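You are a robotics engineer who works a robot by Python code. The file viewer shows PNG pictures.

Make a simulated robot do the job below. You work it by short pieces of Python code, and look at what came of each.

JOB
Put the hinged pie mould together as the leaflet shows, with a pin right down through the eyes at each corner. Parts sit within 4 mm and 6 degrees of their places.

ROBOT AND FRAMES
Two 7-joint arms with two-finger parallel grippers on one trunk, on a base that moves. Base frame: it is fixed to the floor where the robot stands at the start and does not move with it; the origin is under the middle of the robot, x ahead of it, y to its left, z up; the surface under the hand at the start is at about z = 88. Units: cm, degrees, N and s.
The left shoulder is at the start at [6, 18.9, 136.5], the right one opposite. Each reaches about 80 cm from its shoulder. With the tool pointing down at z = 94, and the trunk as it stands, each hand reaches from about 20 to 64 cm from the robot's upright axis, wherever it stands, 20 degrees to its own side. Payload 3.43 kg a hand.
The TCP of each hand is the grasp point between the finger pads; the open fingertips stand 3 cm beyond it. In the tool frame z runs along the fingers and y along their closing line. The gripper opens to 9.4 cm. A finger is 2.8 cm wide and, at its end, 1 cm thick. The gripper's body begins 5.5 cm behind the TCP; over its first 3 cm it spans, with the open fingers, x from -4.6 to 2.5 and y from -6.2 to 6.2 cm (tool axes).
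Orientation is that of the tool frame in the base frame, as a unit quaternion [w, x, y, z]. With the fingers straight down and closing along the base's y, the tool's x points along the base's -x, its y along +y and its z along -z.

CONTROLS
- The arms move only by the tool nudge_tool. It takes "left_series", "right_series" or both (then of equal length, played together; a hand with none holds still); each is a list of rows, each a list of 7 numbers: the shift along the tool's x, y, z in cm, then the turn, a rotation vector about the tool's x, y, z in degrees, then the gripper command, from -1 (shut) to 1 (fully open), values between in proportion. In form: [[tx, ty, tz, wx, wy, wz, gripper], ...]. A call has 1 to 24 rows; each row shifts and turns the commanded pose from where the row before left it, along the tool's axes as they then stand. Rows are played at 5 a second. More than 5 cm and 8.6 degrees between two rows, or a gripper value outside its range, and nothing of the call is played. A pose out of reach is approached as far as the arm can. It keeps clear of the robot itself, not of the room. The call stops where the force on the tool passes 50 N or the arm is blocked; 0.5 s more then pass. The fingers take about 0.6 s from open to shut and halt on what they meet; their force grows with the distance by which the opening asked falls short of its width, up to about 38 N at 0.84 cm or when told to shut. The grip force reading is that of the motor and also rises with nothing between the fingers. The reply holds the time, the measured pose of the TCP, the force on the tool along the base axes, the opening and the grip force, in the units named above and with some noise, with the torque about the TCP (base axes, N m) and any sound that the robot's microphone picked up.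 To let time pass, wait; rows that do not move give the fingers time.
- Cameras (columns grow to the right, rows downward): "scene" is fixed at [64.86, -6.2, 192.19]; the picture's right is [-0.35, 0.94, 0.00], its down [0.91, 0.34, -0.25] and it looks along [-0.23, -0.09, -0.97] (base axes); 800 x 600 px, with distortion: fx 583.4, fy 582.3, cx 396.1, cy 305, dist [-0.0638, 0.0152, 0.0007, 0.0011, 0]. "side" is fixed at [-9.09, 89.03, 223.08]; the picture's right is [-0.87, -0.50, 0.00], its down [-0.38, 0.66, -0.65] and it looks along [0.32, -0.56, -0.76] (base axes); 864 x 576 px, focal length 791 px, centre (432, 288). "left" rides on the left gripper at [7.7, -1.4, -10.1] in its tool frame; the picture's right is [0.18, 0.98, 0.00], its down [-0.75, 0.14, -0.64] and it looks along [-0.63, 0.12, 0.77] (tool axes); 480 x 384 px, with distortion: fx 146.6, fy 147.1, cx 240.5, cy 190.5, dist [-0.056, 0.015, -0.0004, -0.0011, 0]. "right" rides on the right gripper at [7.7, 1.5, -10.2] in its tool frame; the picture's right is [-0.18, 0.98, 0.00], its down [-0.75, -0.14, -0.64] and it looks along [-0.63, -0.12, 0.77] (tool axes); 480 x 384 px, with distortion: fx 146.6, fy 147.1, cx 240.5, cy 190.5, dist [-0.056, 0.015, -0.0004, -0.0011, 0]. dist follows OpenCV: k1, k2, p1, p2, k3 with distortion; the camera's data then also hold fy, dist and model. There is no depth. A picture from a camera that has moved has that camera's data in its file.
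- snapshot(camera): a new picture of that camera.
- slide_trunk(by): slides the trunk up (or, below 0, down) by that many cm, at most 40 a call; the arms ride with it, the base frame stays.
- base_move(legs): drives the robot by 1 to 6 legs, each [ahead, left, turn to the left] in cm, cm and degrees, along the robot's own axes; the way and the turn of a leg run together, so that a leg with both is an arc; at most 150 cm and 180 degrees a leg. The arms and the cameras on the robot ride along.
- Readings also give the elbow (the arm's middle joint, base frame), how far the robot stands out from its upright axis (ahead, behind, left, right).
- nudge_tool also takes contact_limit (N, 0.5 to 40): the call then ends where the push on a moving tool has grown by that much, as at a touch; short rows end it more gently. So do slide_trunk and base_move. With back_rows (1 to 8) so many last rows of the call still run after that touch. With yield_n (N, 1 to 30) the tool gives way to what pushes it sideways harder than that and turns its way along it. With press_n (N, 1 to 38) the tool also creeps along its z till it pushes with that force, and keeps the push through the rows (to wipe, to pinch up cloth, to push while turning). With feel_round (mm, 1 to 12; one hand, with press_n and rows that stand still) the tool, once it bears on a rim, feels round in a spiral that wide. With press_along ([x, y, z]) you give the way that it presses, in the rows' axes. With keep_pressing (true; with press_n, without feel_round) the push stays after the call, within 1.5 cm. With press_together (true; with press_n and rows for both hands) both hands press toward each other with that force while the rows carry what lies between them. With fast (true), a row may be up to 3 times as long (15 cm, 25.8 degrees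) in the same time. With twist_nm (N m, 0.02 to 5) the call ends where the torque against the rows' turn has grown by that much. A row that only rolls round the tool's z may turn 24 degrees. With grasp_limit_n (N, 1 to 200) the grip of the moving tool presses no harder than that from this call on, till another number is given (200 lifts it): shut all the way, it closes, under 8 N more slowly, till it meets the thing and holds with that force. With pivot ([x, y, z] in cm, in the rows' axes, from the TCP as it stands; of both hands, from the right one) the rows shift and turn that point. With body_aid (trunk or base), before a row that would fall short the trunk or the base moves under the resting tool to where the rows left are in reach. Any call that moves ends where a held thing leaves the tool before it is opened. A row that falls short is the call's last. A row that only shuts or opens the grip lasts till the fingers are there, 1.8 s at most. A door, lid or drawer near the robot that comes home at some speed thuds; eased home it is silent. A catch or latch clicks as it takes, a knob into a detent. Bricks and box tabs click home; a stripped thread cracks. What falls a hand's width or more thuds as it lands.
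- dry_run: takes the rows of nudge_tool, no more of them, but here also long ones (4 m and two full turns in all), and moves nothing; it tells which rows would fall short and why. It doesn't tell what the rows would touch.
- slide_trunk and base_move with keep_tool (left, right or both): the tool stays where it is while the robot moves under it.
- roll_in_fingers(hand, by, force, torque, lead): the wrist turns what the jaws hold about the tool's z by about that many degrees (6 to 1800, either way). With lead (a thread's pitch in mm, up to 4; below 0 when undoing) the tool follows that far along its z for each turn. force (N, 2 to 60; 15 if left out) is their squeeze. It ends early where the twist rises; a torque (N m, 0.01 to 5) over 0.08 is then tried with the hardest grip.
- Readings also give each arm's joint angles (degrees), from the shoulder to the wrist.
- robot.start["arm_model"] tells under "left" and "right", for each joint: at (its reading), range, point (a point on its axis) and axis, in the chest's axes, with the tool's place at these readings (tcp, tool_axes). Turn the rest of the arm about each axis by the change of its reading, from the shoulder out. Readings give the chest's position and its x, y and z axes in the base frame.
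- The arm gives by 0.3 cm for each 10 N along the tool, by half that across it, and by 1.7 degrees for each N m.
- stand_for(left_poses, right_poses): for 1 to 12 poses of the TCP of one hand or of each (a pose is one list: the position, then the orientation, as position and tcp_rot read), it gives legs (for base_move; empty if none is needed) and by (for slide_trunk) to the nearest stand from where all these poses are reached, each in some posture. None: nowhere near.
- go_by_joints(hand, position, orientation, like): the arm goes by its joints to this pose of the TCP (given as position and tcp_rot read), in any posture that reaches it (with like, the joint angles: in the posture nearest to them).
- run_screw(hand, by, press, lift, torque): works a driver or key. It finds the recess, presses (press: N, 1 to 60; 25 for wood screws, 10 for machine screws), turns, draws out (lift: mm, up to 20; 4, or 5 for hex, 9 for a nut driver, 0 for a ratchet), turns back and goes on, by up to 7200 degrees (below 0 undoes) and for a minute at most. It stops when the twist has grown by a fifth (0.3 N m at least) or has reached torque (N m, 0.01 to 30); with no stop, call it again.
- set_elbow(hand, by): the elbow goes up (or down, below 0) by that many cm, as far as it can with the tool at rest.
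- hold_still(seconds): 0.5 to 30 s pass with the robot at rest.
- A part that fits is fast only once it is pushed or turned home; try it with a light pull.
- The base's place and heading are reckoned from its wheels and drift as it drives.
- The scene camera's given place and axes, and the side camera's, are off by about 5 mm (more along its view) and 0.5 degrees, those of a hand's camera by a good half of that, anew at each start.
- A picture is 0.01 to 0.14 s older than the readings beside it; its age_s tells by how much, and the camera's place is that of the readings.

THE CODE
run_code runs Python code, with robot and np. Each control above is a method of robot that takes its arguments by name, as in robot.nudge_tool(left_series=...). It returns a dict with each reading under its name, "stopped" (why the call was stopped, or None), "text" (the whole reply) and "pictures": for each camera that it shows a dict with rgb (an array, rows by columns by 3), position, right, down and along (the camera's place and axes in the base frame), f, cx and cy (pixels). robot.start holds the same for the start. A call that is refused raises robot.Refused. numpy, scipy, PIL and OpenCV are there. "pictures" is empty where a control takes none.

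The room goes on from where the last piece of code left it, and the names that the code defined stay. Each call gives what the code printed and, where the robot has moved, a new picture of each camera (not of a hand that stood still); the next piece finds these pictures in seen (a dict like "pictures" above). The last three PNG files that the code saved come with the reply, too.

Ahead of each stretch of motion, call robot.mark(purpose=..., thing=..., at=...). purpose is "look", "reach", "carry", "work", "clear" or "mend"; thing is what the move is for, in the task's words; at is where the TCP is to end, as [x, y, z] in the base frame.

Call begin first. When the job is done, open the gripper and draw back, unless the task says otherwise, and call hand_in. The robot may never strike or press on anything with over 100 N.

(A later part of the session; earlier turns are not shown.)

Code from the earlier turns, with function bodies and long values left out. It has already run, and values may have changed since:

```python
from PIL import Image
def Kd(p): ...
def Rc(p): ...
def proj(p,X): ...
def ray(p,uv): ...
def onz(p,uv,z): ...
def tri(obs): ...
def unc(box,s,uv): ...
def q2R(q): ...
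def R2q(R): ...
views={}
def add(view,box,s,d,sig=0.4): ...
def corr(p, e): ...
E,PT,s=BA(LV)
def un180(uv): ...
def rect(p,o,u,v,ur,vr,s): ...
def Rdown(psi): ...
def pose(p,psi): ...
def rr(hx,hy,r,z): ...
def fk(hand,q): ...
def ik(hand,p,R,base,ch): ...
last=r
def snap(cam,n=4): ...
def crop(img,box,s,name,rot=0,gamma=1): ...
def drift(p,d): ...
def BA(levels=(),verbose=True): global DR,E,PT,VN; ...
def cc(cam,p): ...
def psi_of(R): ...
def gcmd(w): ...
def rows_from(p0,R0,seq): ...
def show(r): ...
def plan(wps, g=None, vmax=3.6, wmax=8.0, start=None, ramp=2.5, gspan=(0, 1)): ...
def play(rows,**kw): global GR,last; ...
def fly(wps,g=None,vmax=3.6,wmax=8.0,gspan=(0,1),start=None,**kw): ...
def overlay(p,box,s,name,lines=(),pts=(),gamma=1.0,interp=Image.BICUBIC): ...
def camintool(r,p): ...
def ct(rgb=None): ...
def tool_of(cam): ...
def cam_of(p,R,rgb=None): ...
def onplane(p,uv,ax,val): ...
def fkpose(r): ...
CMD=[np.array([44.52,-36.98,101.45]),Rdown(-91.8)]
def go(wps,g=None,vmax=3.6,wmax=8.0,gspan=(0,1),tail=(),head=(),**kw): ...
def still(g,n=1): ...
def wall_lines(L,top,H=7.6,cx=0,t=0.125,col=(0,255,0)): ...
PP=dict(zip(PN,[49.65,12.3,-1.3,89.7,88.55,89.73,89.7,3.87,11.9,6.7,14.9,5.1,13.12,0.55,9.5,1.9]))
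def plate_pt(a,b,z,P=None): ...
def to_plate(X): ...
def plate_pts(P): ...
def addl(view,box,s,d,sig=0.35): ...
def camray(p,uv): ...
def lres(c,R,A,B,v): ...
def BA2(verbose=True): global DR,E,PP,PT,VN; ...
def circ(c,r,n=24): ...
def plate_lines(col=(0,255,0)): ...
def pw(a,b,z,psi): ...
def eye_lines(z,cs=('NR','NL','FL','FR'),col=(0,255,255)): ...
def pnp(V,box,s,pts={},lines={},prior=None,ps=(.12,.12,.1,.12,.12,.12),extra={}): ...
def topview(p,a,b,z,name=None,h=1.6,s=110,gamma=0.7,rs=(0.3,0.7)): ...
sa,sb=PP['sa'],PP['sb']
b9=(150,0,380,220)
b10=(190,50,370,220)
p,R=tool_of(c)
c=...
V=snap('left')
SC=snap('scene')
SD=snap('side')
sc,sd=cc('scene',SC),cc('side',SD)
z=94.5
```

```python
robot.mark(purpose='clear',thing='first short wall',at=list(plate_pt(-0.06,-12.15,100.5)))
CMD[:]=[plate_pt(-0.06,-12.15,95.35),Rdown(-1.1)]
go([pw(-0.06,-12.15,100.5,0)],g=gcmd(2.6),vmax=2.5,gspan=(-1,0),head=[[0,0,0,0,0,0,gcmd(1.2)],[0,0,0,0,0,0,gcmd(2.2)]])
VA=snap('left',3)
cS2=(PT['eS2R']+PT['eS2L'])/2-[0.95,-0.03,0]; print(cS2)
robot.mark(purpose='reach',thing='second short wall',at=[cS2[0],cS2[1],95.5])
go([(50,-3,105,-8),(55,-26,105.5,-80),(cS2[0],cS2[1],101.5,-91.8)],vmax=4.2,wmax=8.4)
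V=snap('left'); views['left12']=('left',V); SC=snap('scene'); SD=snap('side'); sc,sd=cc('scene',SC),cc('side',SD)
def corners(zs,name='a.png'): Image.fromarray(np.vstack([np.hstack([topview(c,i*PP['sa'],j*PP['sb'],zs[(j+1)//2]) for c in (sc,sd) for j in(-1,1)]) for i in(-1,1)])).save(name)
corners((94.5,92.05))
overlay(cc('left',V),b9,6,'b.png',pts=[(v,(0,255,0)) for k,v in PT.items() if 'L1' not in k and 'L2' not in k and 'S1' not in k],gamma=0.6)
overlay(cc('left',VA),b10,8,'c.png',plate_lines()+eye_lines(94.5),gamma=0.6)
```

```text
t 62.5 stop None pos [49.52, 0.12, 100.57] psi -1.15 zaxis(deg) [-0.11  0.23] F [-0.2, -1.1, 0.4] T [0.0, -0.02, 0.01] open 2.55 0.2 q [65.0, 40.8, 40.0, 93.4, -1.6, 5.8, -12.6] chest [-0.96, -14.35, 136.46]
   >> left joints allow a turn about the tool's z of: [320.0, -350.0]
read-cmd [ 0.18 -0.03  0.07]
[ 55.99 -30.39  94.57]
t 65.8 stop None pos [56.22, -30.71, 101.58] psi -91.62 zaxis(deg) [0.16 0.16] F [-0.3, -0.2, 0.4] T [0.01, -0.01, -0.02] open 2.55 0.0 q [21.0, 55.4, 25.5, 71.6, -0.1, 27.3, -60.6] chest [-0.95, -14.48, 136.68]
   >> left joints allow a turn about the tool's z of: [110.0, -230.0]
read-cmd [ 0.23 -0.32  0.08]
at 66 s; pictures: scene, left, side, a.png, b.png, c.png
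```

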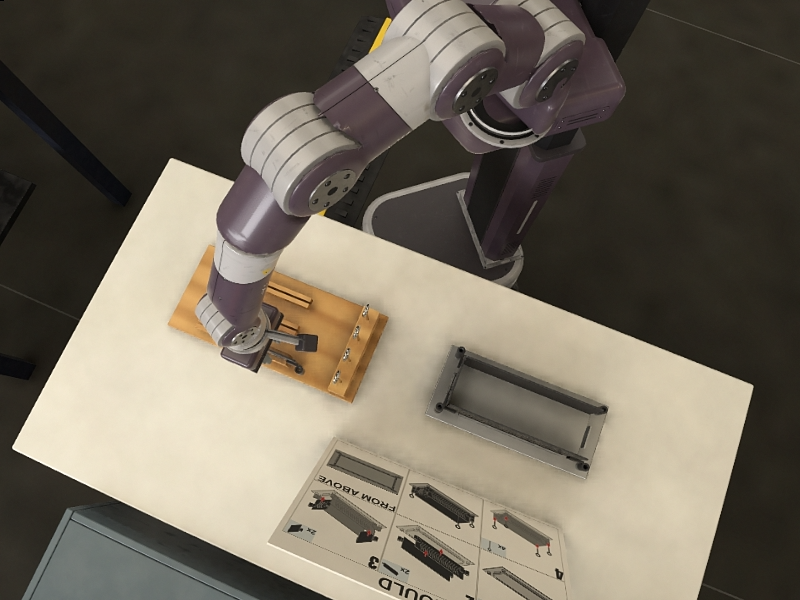

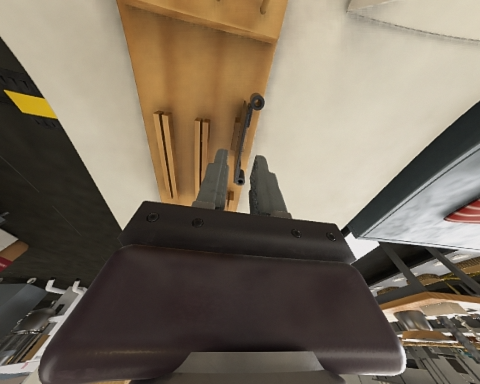

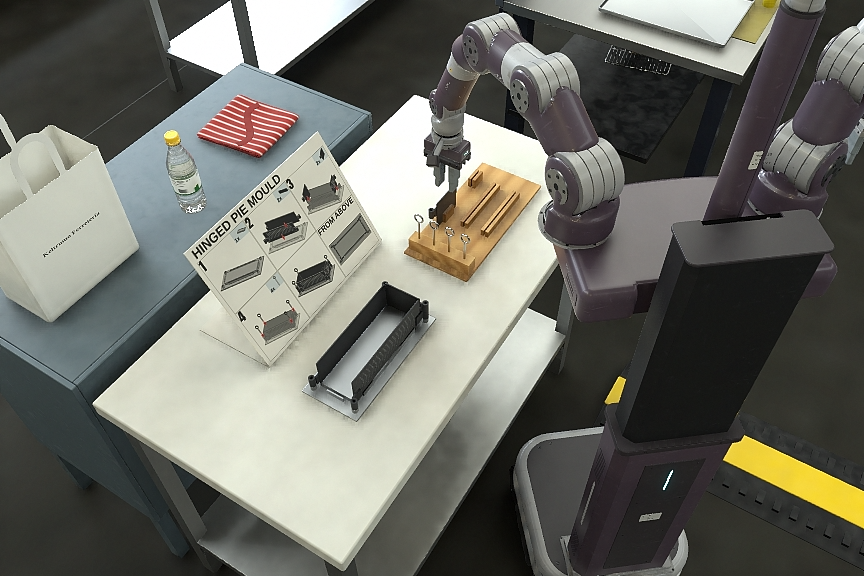

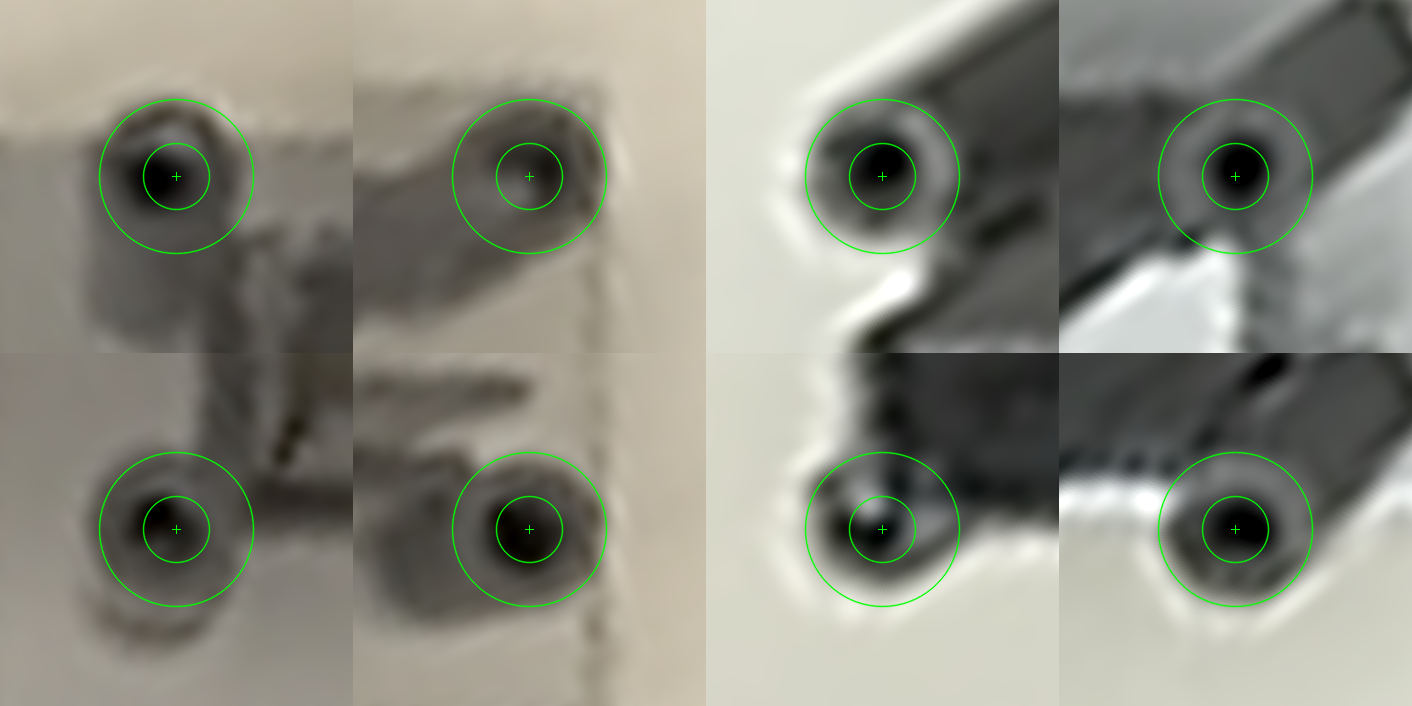

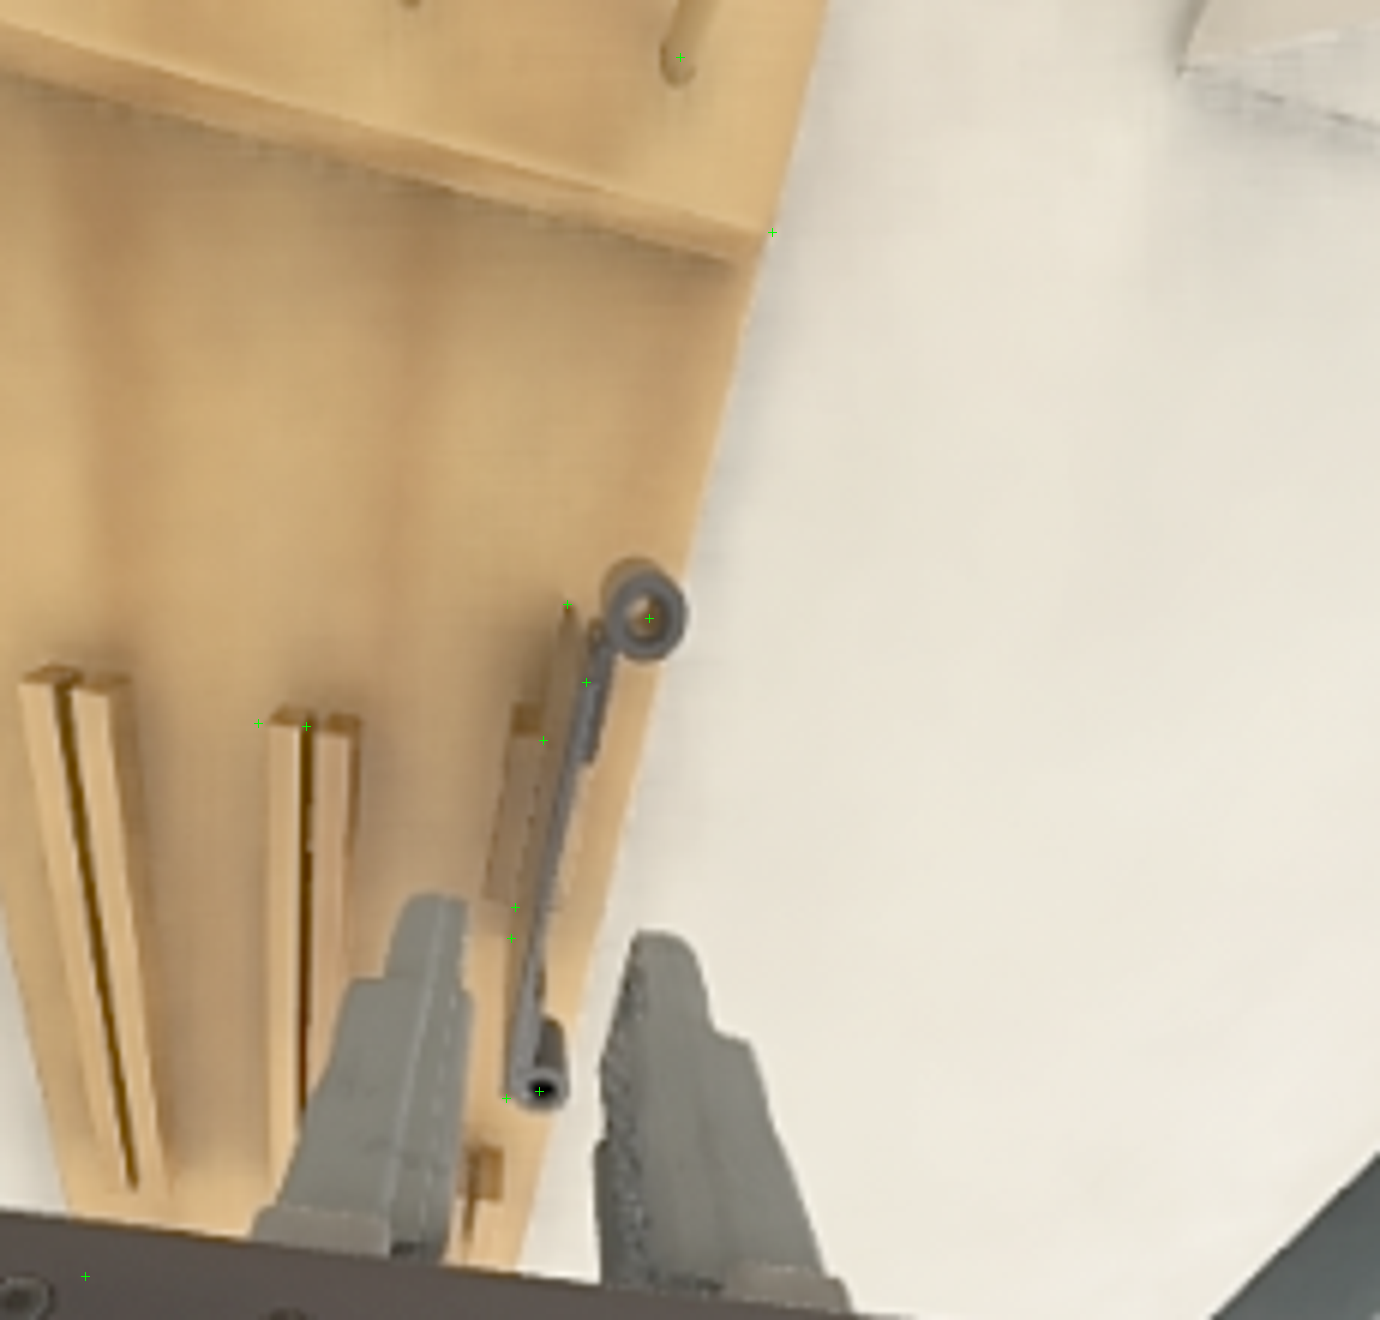

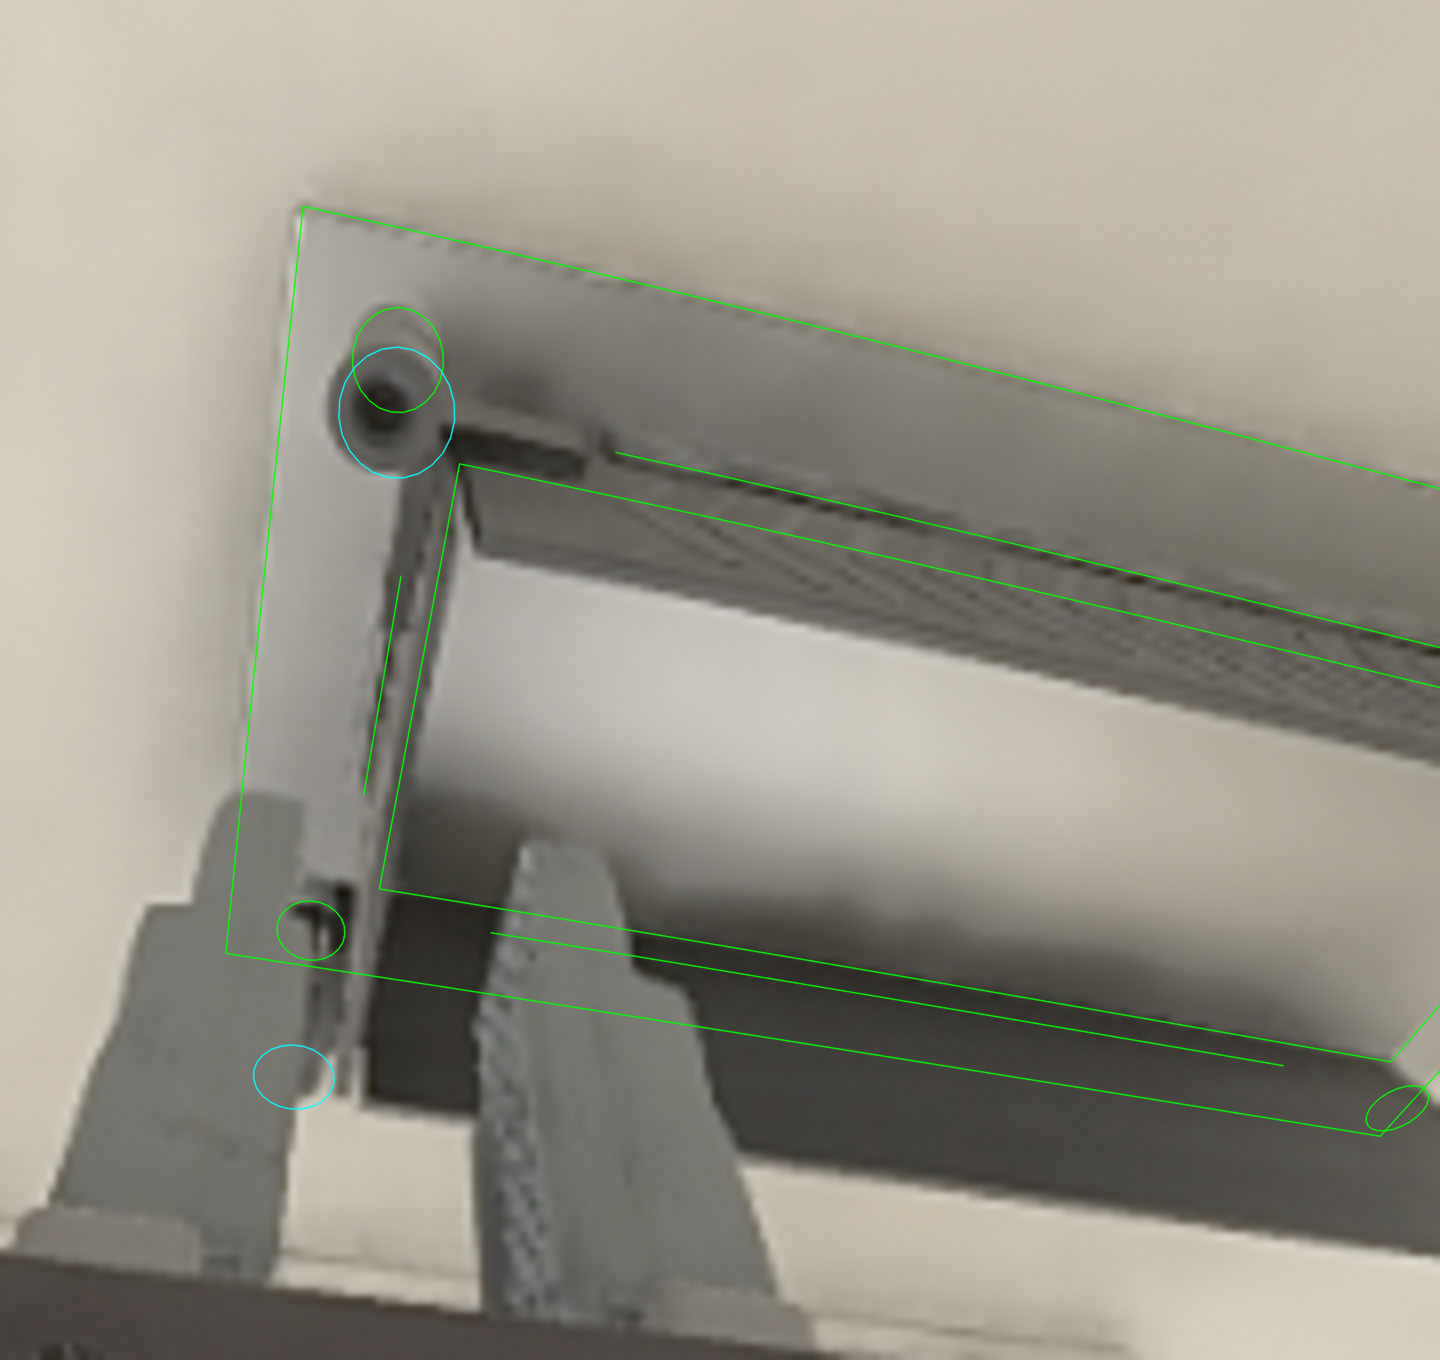

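```python
add('left12',b9,6,dict(eS2L=(647,616),eS2R=(543,1091),h4=(680,60),bFR=(768,234),S2Lb=(565,604)),0.3)
BA2()
CMD[:]=tool_of(VN['left12']); print(CMD[0],psi_of(CMD[1]),np.degrees(CMD[1][:2,2]))
cS2=(PT['eS2R']+PT['eS2L'])/2-[0.95,-0.03,0]; print(cS2)
go([(cS2[0],cS2[1],95.5,-91.8)],g=gcmd(2.2),vmax=2.2,tail=still(-1))
G4=snap('left')
assert last['left_grip_force']>25 and abs(last['left_ft_force'][0])<8
robot.mark(purpose='carry',thing='second short wall to the left end of the mould',at=list(plate_pt(0,12.19,95.3)))
go([(cS2[0],cS2[1],100,-91.8),(55.6,-29.8,107.8,-90),(54,-20,109.5,-72),(50.3,19,108.5,-8),pw(0,13.3,104.5,0),pw(0,13.0,99.9,0)],vmax=3.8,wmax=8.4)
V=snap('left'); views['left13']=('left',V); SC=snap('scene'); SD=snap('side')
p,R=tool_of(cc('left',V)); print(to_plate(p),psi_of(R),np.degrees(R[:2,2]))
b13=(150,60,330,220)
overlay(cc('left',V),b13,8,'a.png',pts=[(v,(0,255,0)) for v in plate_pts(PP).values()],gamma=0.6)
overlay(cc('left',V),(0,20,160,200),7,'b.png',pts=[(v,(0,255,0)) for k,v in PT.items() if k[0] in 'kbphcrgjwt'],gamma=0.6)
overlay(cc('side',SD),(280,315,390,425),10,'c.png',gamma=0.7)
```

```text
{'scene': array([ 0.2 , -0.19,  0.09, -0.05,  0.31, -0.21]), 'side': array([ 0.24, -0.11,  0.04, -0.09, -0.09,  0.16]), 'left': array([ 0.13,  0.13,  0.3 , -0.2 ,  0.01,  0.09]), 'right': array([ 0.08, -0.03,  0.08,  0.04,  0.03,  0.14])} drift [-0.24 -0.04  0.46] cost 102.42644073076409 684
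{'left0': array([-0.02,  0.01, -0.02,  0.02,  0.04,  0.03]), 'right0': array([ 0.02, -0.01,  0.01,  0.01,  0.  ,  0.02]), 'left1': array([-0.05, -0.01, -0.08, -0.  ,  0.06, -0.06]), 'left2': array([ 0.08, -0.08, -0.  , -0.04, -0.01, -0.02]), 'left3': array([-0.06,  0.1 ,  0.05, -0.07,  0.04, -0.05]), 'left4': array([ 0.01,  0.05,  0.02,  0.  ,  0.  , -0.  ]), 'left6': array([ 0.02, -0.01,  0.06,  0.03, -0.04,  0.08]), 'left5': array([ 0.02,  0.02, -0.06,  0.02,  0.03, -0.04]), 'left7': array([-0.04,  0.  ,  0.1 , -0.03, -0.03,  0.01]), 'left9': array([-0.05,  0.02,  0.05, -0.02, -0.03, -0.01]), 'left8': array([ 0.05, -0.06, -0.07,  0.01,  0.02, -0.  ]), 'left10': array([ 0.08, -0.02, -0.01,  0.02, -0.08,  0.06]), 'left12': array([ 0.01,  0.02, -0.01,  0.02, -0.02,  0.05])}
{'cx': 49.637, 'cy': 12.292, 'yaw': -1.139, 'zr': 89.594, 'zc': 88.351, 'zs': 89.568, 'zg': 89.525, 'ra': 3.891, 'rb': 11.919, 'ca': 6.736, 'cb': 14.901, 'sa': 5.117, 'sb': 13.146, 'gw': 0.62, 'gl': 9.488, 'gs': 2.012}
big scene0 bNL [0.77 0.51]
big left0 L2L [-0.96 -0.65]
big left0 eS2L [0.81 0.43]
big scene0 gFL [-0.27  0.97]
big left0 jNR [0.16 0.99]
big left0 jNL [-0.36  1.12]
big left10 S2Lb [-0.51 -0.94]
[ 55.98 -30.49 101.69] -91.65428779298733 [0.09 0.15]
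[ 56.   -30.38  94.56]
t 67.7 stop None pos [56.06, -30.49, 95.32] psi -91.94 zaxis(deg) [ 0.16 -0.33] F [0.3, -0.2, 0.0] T [0.06, 0.03, 0.05] open 0.64 38.1 q [21.1, 66.2, 25.2, 64.0, 0.5, 24.2, -61.6] chest [-0.98, -14.47, 136.68]
   >> left joints allow a turn about the tool's z of: [110.0, -230.0]
read-cmd [ 0.06 -0.11 -0.18]
t 73.1 stop None pos [50.14, 25.51, 99.38] psi -1.38 zaxis(deg) [-0.   -0.23] F [0.2, -0.3, -1.0] T [0.0, -0.01, -0.02] open 0.64 38.1 q [97.3, 61.0, 24.7, 65.3, 0.5, 29.1, -47.0] chest [-0.8, -14.22, 136.54]
   >> left joints allow a turn about the tool's z of: [120.0, -220.0]
read-cmd [ 0.24  0.22 -0.52]
[ 0.03 13.14 99.39] -1.3104603298181903 [ 0.09 -0.28]
at 73 s; pictures: scene, left, side, a.png, b.png, c.png
```

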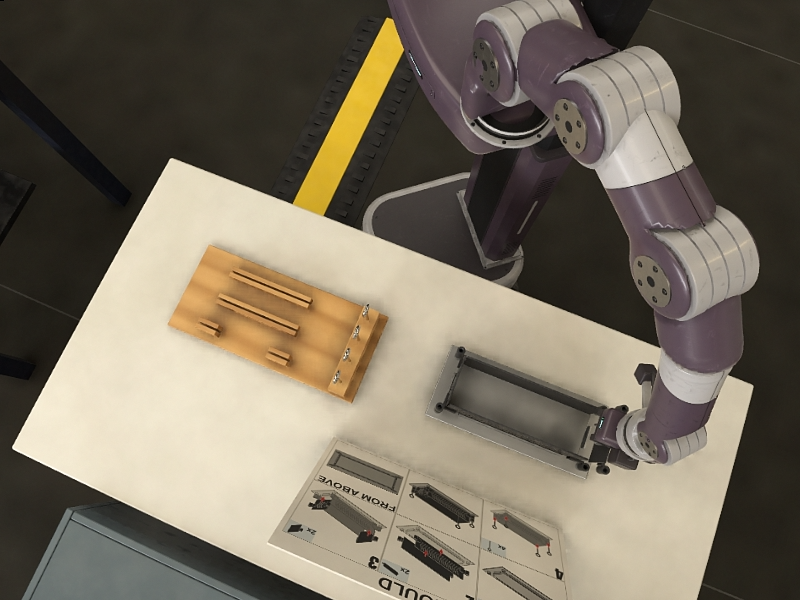

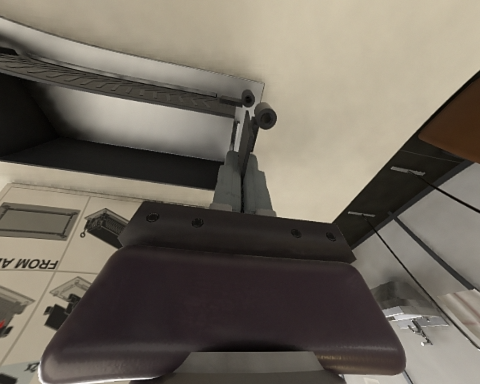

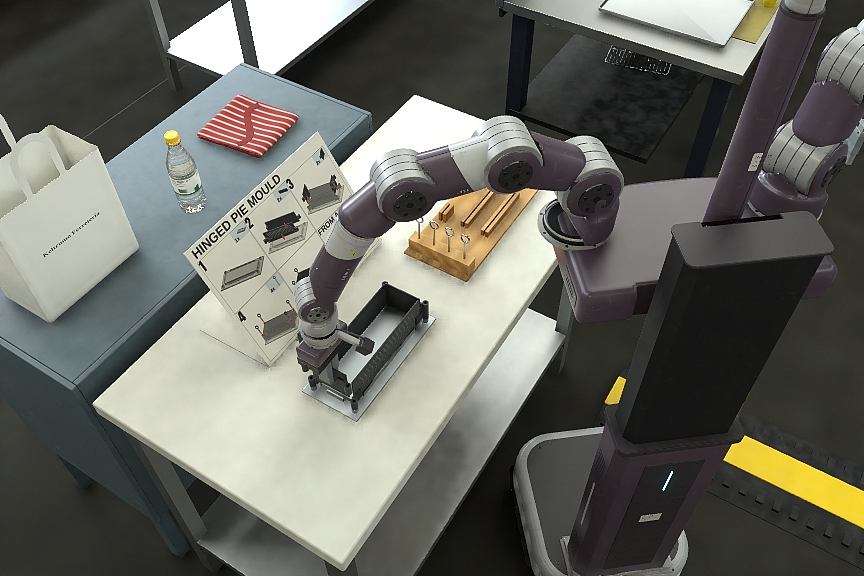

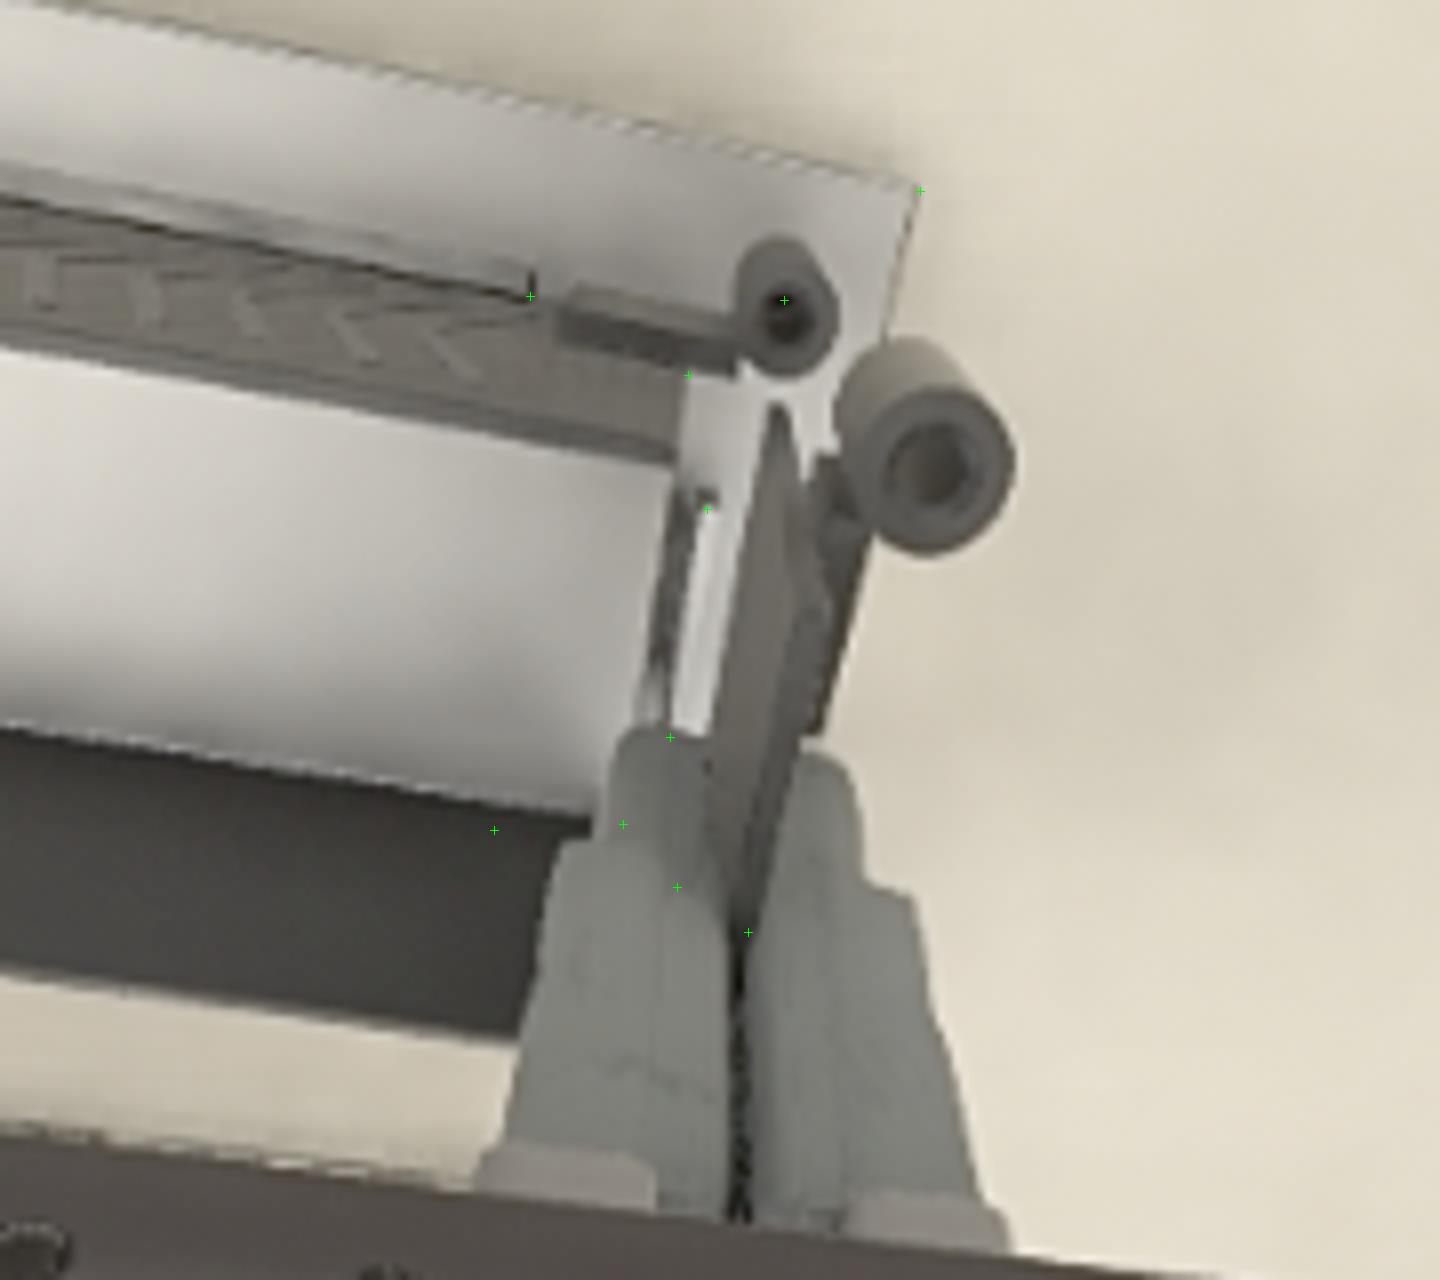

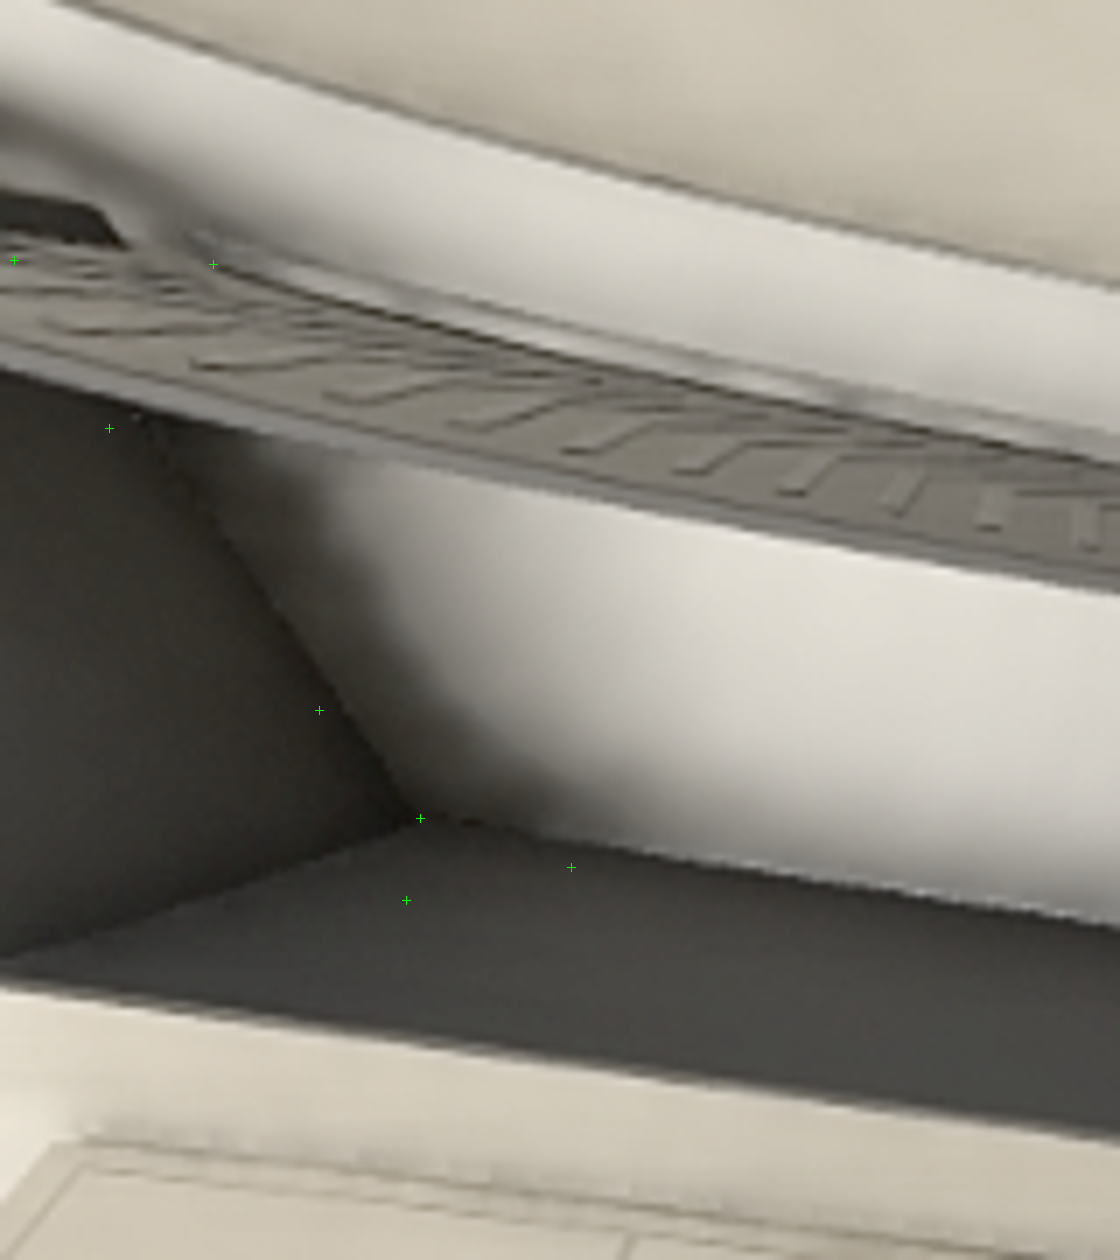

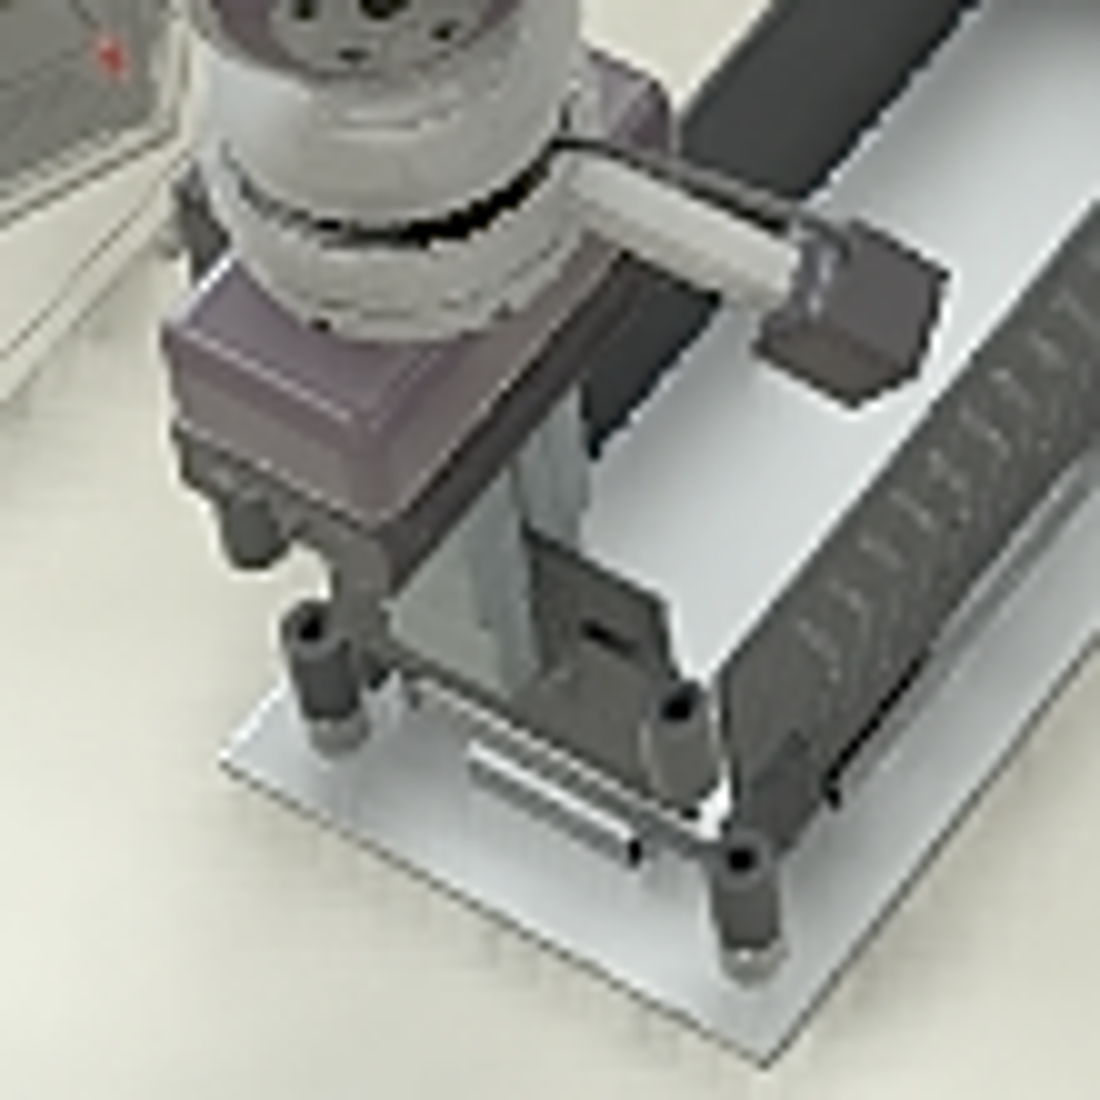

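```python
add('left13',b13,8,dict(cNL=(921,188),gNL=(531,297),jNL=(703,510),wNL=(787,319),tNL=(676,455)),0.3)
addl('left13',b13,8,dict(rNL_rFL=[(668,520),(638,715)],rFR_rFL=[(50,735),(560,815)],cNR_cNL=[(60,6),(500,97)]))
add('left13',(0,20),7,dict(rFR=(420,815),gNR=(213,264)),0.6)
add('side1',(280,315),10,dict(wNL=(739,858)),0.4)
BA2()
c=VN['left13']; p,R=tool_of(c); print('tool',to_plate(p),psi_of(R)-PP['yaw'],np.degrees(R[:2,2]))
print('wNL',to_plate(PT['wNL']),'tNL',to_plate(PT['tNL']),'tFL',to_plate(PT['tFL']))
sc,sd=cc('scene',SC),cc('side',SD)
X,e=tri([(c,unc(b13,8,(934,471))),(sd,unc((280,315),10,(677,708)))]); print('held eye',to_plate(X),e,R.T@(X-p))
X=onz(c,unc(b13,8,(779,402)),X[2]-6.05); print('foot corner',to_plate(X),R.T@(X-p))
Image.fromarray(np.hstack([topview(sc,sa,14.1,98.6),topview(sd,-sa,14.1,98.6),topview(c,-sa,14.1,98.6)])).save('a.png')
```

```text
{'scene': array([ 0.2 , -0.19,  0.1 , -0.05,  0.31, -0.21]), 'side': array([ 0.29, -0.11,  0.04, -0.09, -0.11,  0.16]), 'left': array([ 0.13,  0.12,  0.31, -0.19,  0.  ,  0.09]), 'right': array([ 0.08, -0.03,  0.08,  0.04,  0.03,  0.14])} drift [-0.24 -0.04  0.47] cost 105.72094674594334 716
{'left0': array([-0.02,  0.01, -0.02,  0.01,  0.04,  0.03]), 'right0': array([ 0.02, -0.01,  0.01,  0.01,  0.  ,  0.02]), 'left1': array([-0.05, -0.01, -0.09, -0.  ,  0.06, -0.06]), 'left2': array([ 0.08, -0.08, -0.  , -0.04, -0.  , -0.02]), 'left3': array([-0.06,  0.1 ,  0.04, -0.07,  0.04, -0.06]), 'left4': array([ 0.01,  0.05,  0.02, -0.  ,  0.  , -0.01]), 'left6': array([ 0.02, -0.01,  0.06,  0.03, -0.04,  0.07]), 'left5': array([ 0.02,  0.02, -0.05,  0.02,  0.03, -0.04]), 'left7': array([-0.04,  0.  ,  0.1 , -0.03, -0.03,  0.01]), 'left9': array([-0.05,  0.02,  0.05, -0.02, -0.03, -0.01]), 'left8': array([ 0.05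, -0.06, -0.07,  0.01,  0.02, -0.  ]), 'left10': array([ 0.07, -0.03, -0.02,  0.01, -0.07,  0.05]), 'left12': array([ 0.01,  0.02, -0.01,  0.02, -0.02,  0.05]), 'left13': array([ 0.01,  0.01,  0.01,  0.02, -0.01,  0.  ])}
{'cx': 49.636, 'cy': 12.29, 'yaw': -1.141, 'zr': 89.586, 'zc': 88.34, 'zs': 89.561, 'zg': 89.529, 'ra': 3.892, 'rb': 11.919, 'ca': 6.738, 'cb': 14.903, 'sa': 5.117, 'sb': 13.144, 'gw': 0.61, 'gl': 9.489, 'gs': 2.006}
big scene0 bNL [0.77 0.5 ]
big left0 L2L [-0.96 -0.64]
big left0 eS2L [0.81 0.43]
big scene0 gFL [-0.23  0.93]
big left0 jNR [0.19 1.04]
big left0 jNL [-0.39  1.16]
big left10 S2Lb [-0.51 -0.96]
tool [ 0.04 13.15 99.39] -0.18033139554727673 [ 0.07 -0.29]
wNL [-5.2  13.09 91.96] tNL [-4.26 11.93 95.97] tFL [ 4.2  11.95 95.92]
held eye [-5.12 14.16 98.55] [array([0. , 0.6]), array([0.2, 0.1])] [5.17 1.   0.82]
foot corner [-4.32 13.15 92.5 ] [4.37 0.02 6.88]
at 73 s; pictures: a.png
```

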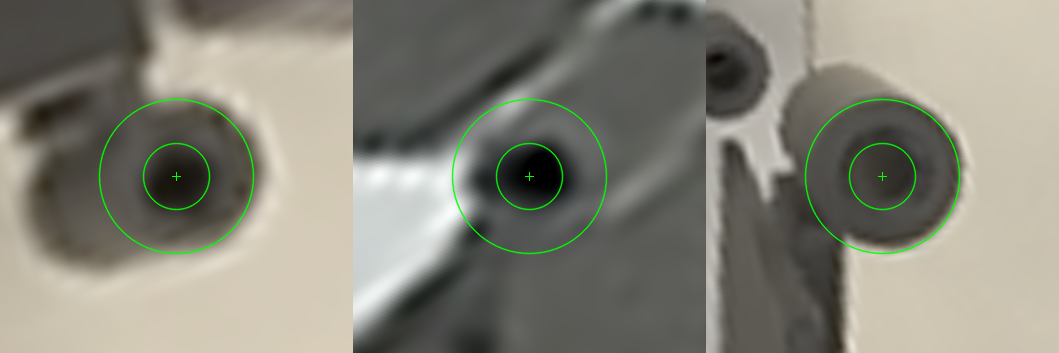

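```python
CMD[:]=[p,R]
go([pw(0.02,12.35,99.25,0),pw(0.02,12.26,98.7,0),pw(0.02,12.22,96.95,0)],vmax=0.36,contact_limit=3)
V=snap('left')
overlay(cam_of(*CMD,V['rgb']),b13,8,'a.png',plate_lines(),pts=[(PT['tNL'],(255,0,0)),(PT['wNL'],(255,0,0))],gamma=0.6)
```

```text
t 75.6 stop None pos [50.06, 24.47, 97.12] psi -1.26 zaxis(deg) [-0.11  0.12] F [-0.1, -0.4, -0.3] T [-0.01, 0.0, 0.0] open 0.64 38.1 q [96.2, 63.8, 25.4, 64.0, -0.4, 26.7, -45.1] chest [-0.8, -14.23, 136.54]
   >> left joints allow a turn about the tool's z of: [120.0, -210.0]
read-cmd [ 0.16 -0.04  0.17]
at 76 s; pictures: scene, left, side, a.png
```

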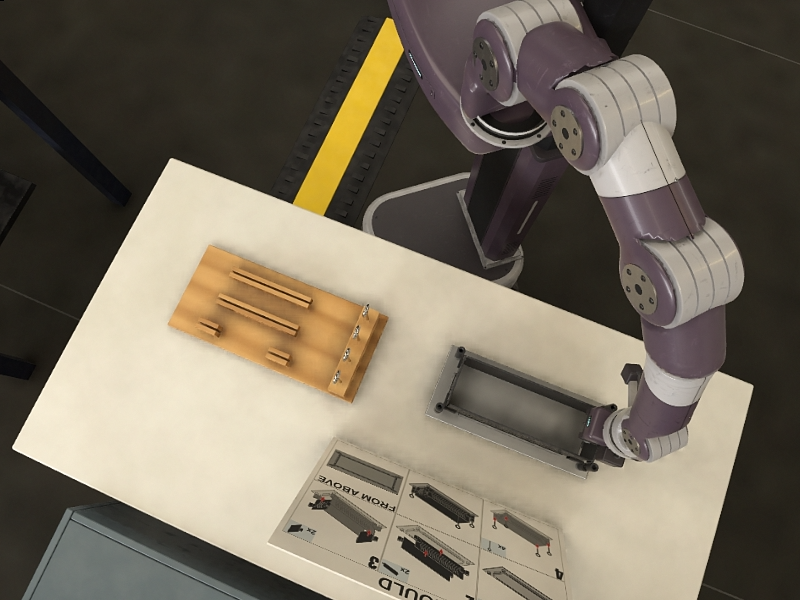

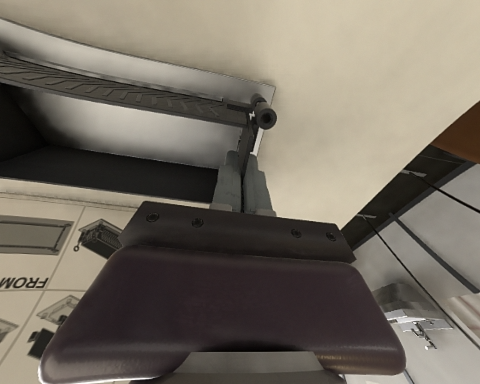

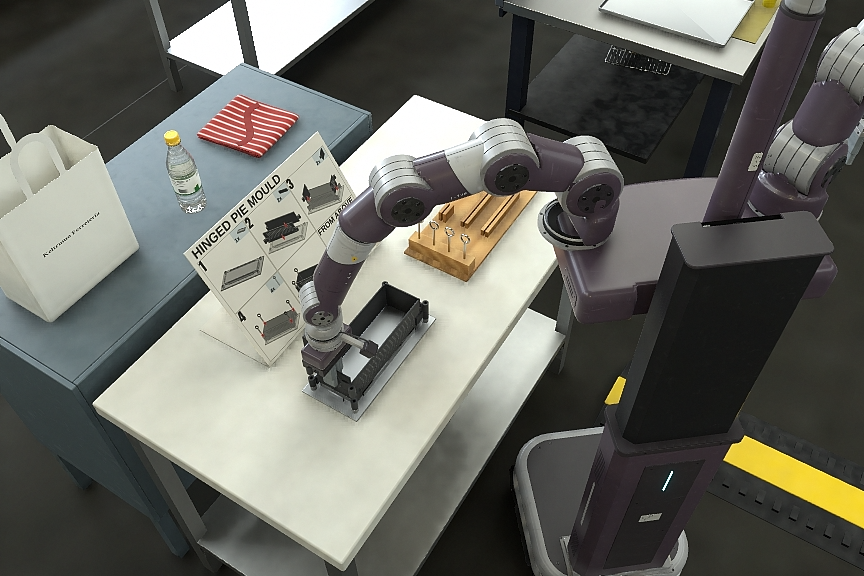

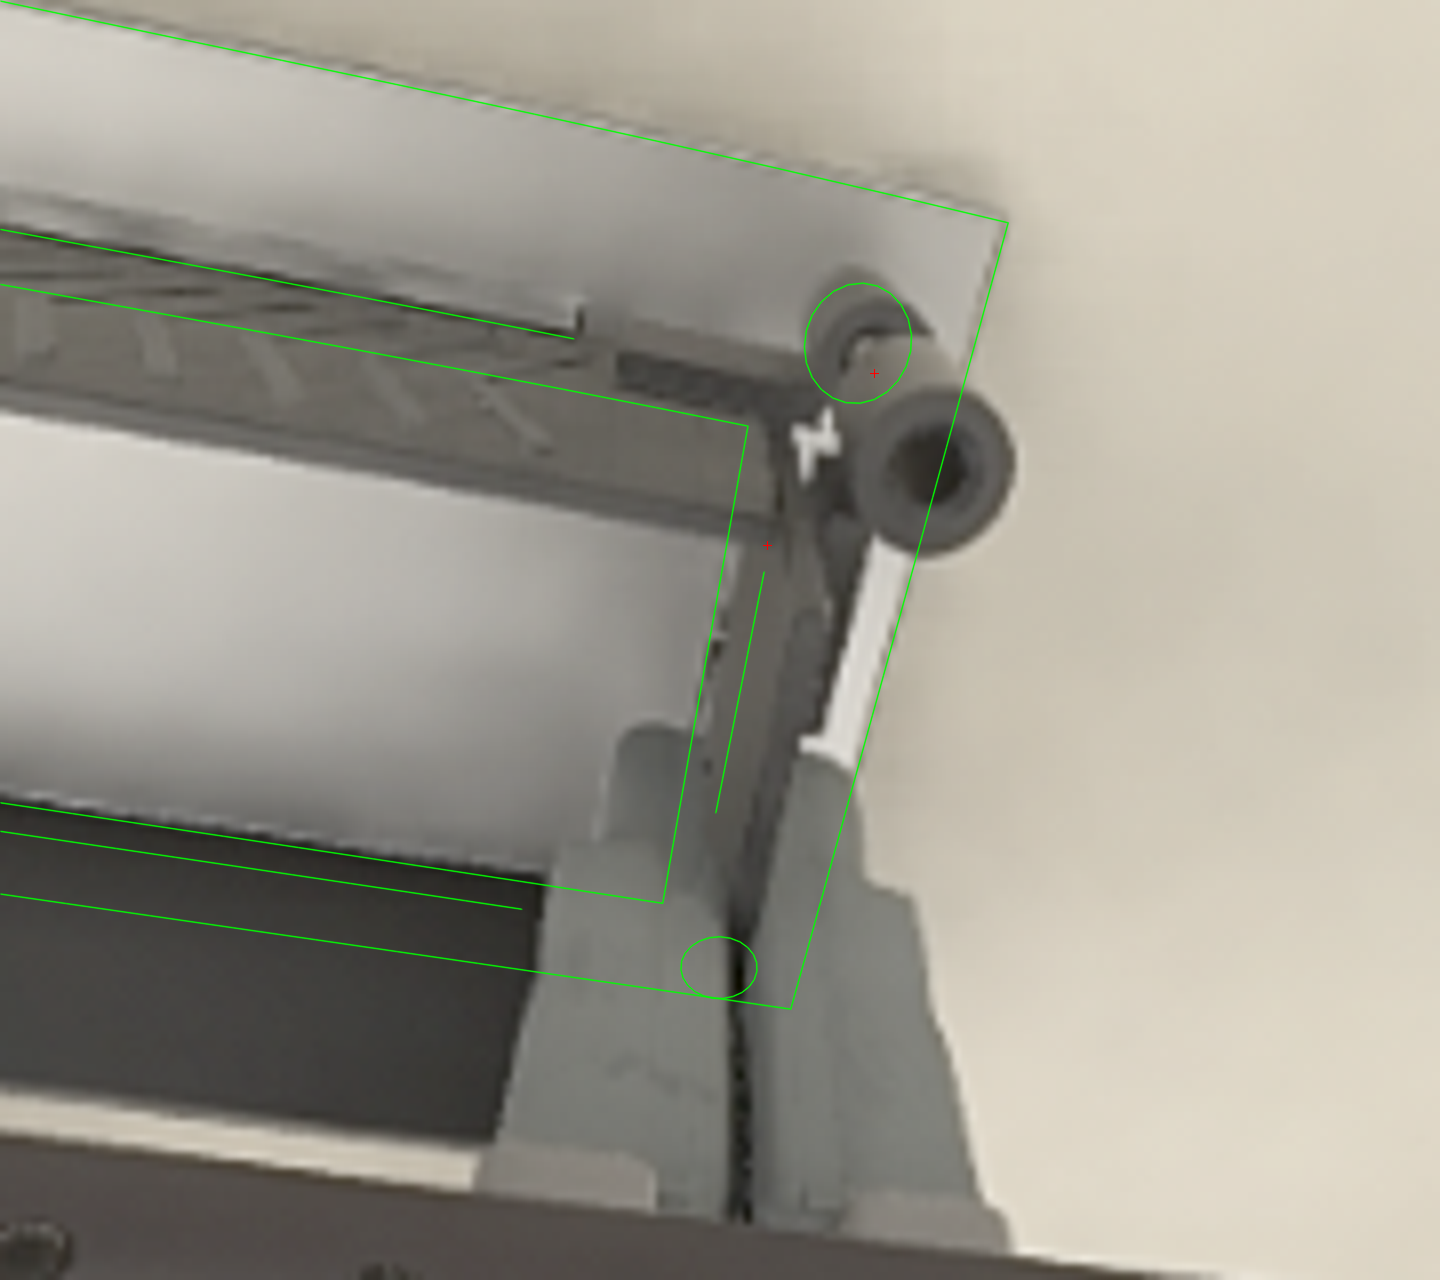

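```python
c=pnp(V,b13,8,dict(cNL=(1007,213),gNL=(577,332)),dict(cNL_cFL=[(976,330),(880,670)],rFR_rFL=[(30,797),(520,872)],cNR_cNL=[(100,16),(600,120)]))
CMD[:]=tool_of(c)
go([pw(0.04,12.19,96.5,0),pw(0.03,12.18,94.95,0)],vmax=0.15,contact_limit=3)
V=snap('left'); SC=snap('scene'); SD=snap('side'); sc,sd=cc('scene',SC),cc('side',SD)
corners((94.48,94.48))
overlay(cam_of(plate_pt(0.03,12.18,95.35),Rdown(PP['yaw']),V['rgb']),b13,8,'b.png',plate_lines(),gamma=0.6)
```

```text
pnp e [ 0.03 -0.07  0.02  0.    0.01 -0.01] res px [-0.1   0.12  0.04 -0.32 -0.14  0.33 -0.1   0.17  0.01 -0.14]
tool [50.01 24.46 97.19] plate [ 0.14 12.18 97.19] psi -1.28 rel -0.14 tilt [-0.29  0.13]
t 79.4 stop stopped in row 16 (left hand): the force on the tool changed by as much as was asked; the commanded pose now lies on the row's line, as far along as the tool got pos [49.95, 24.43, 95.28] psi -1.15 zaxis(deg) [ 0.23 -0.12] F [0.9, 0.0, -1.2] T [-0.02, 0.01, -0.04] open 0.64 38.1 q [96.4, 67.3, 25.2, 61.6, 0.5, 25.8, -46.0] chest [-0.8, -14.22, 136.54]
   >> left joints allow a turn about the tool's z of: [120.0, -210.0]
   >> stopped in row 16 (left hand): the force on the tool changed by as much as was asked; the commanded pose now lies on the row's line, as far along as the tool got
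read-cmd [ 0.04 -0.04  0.33]
at 79 s; pictures: scene, left, side, a.png, b.png
```

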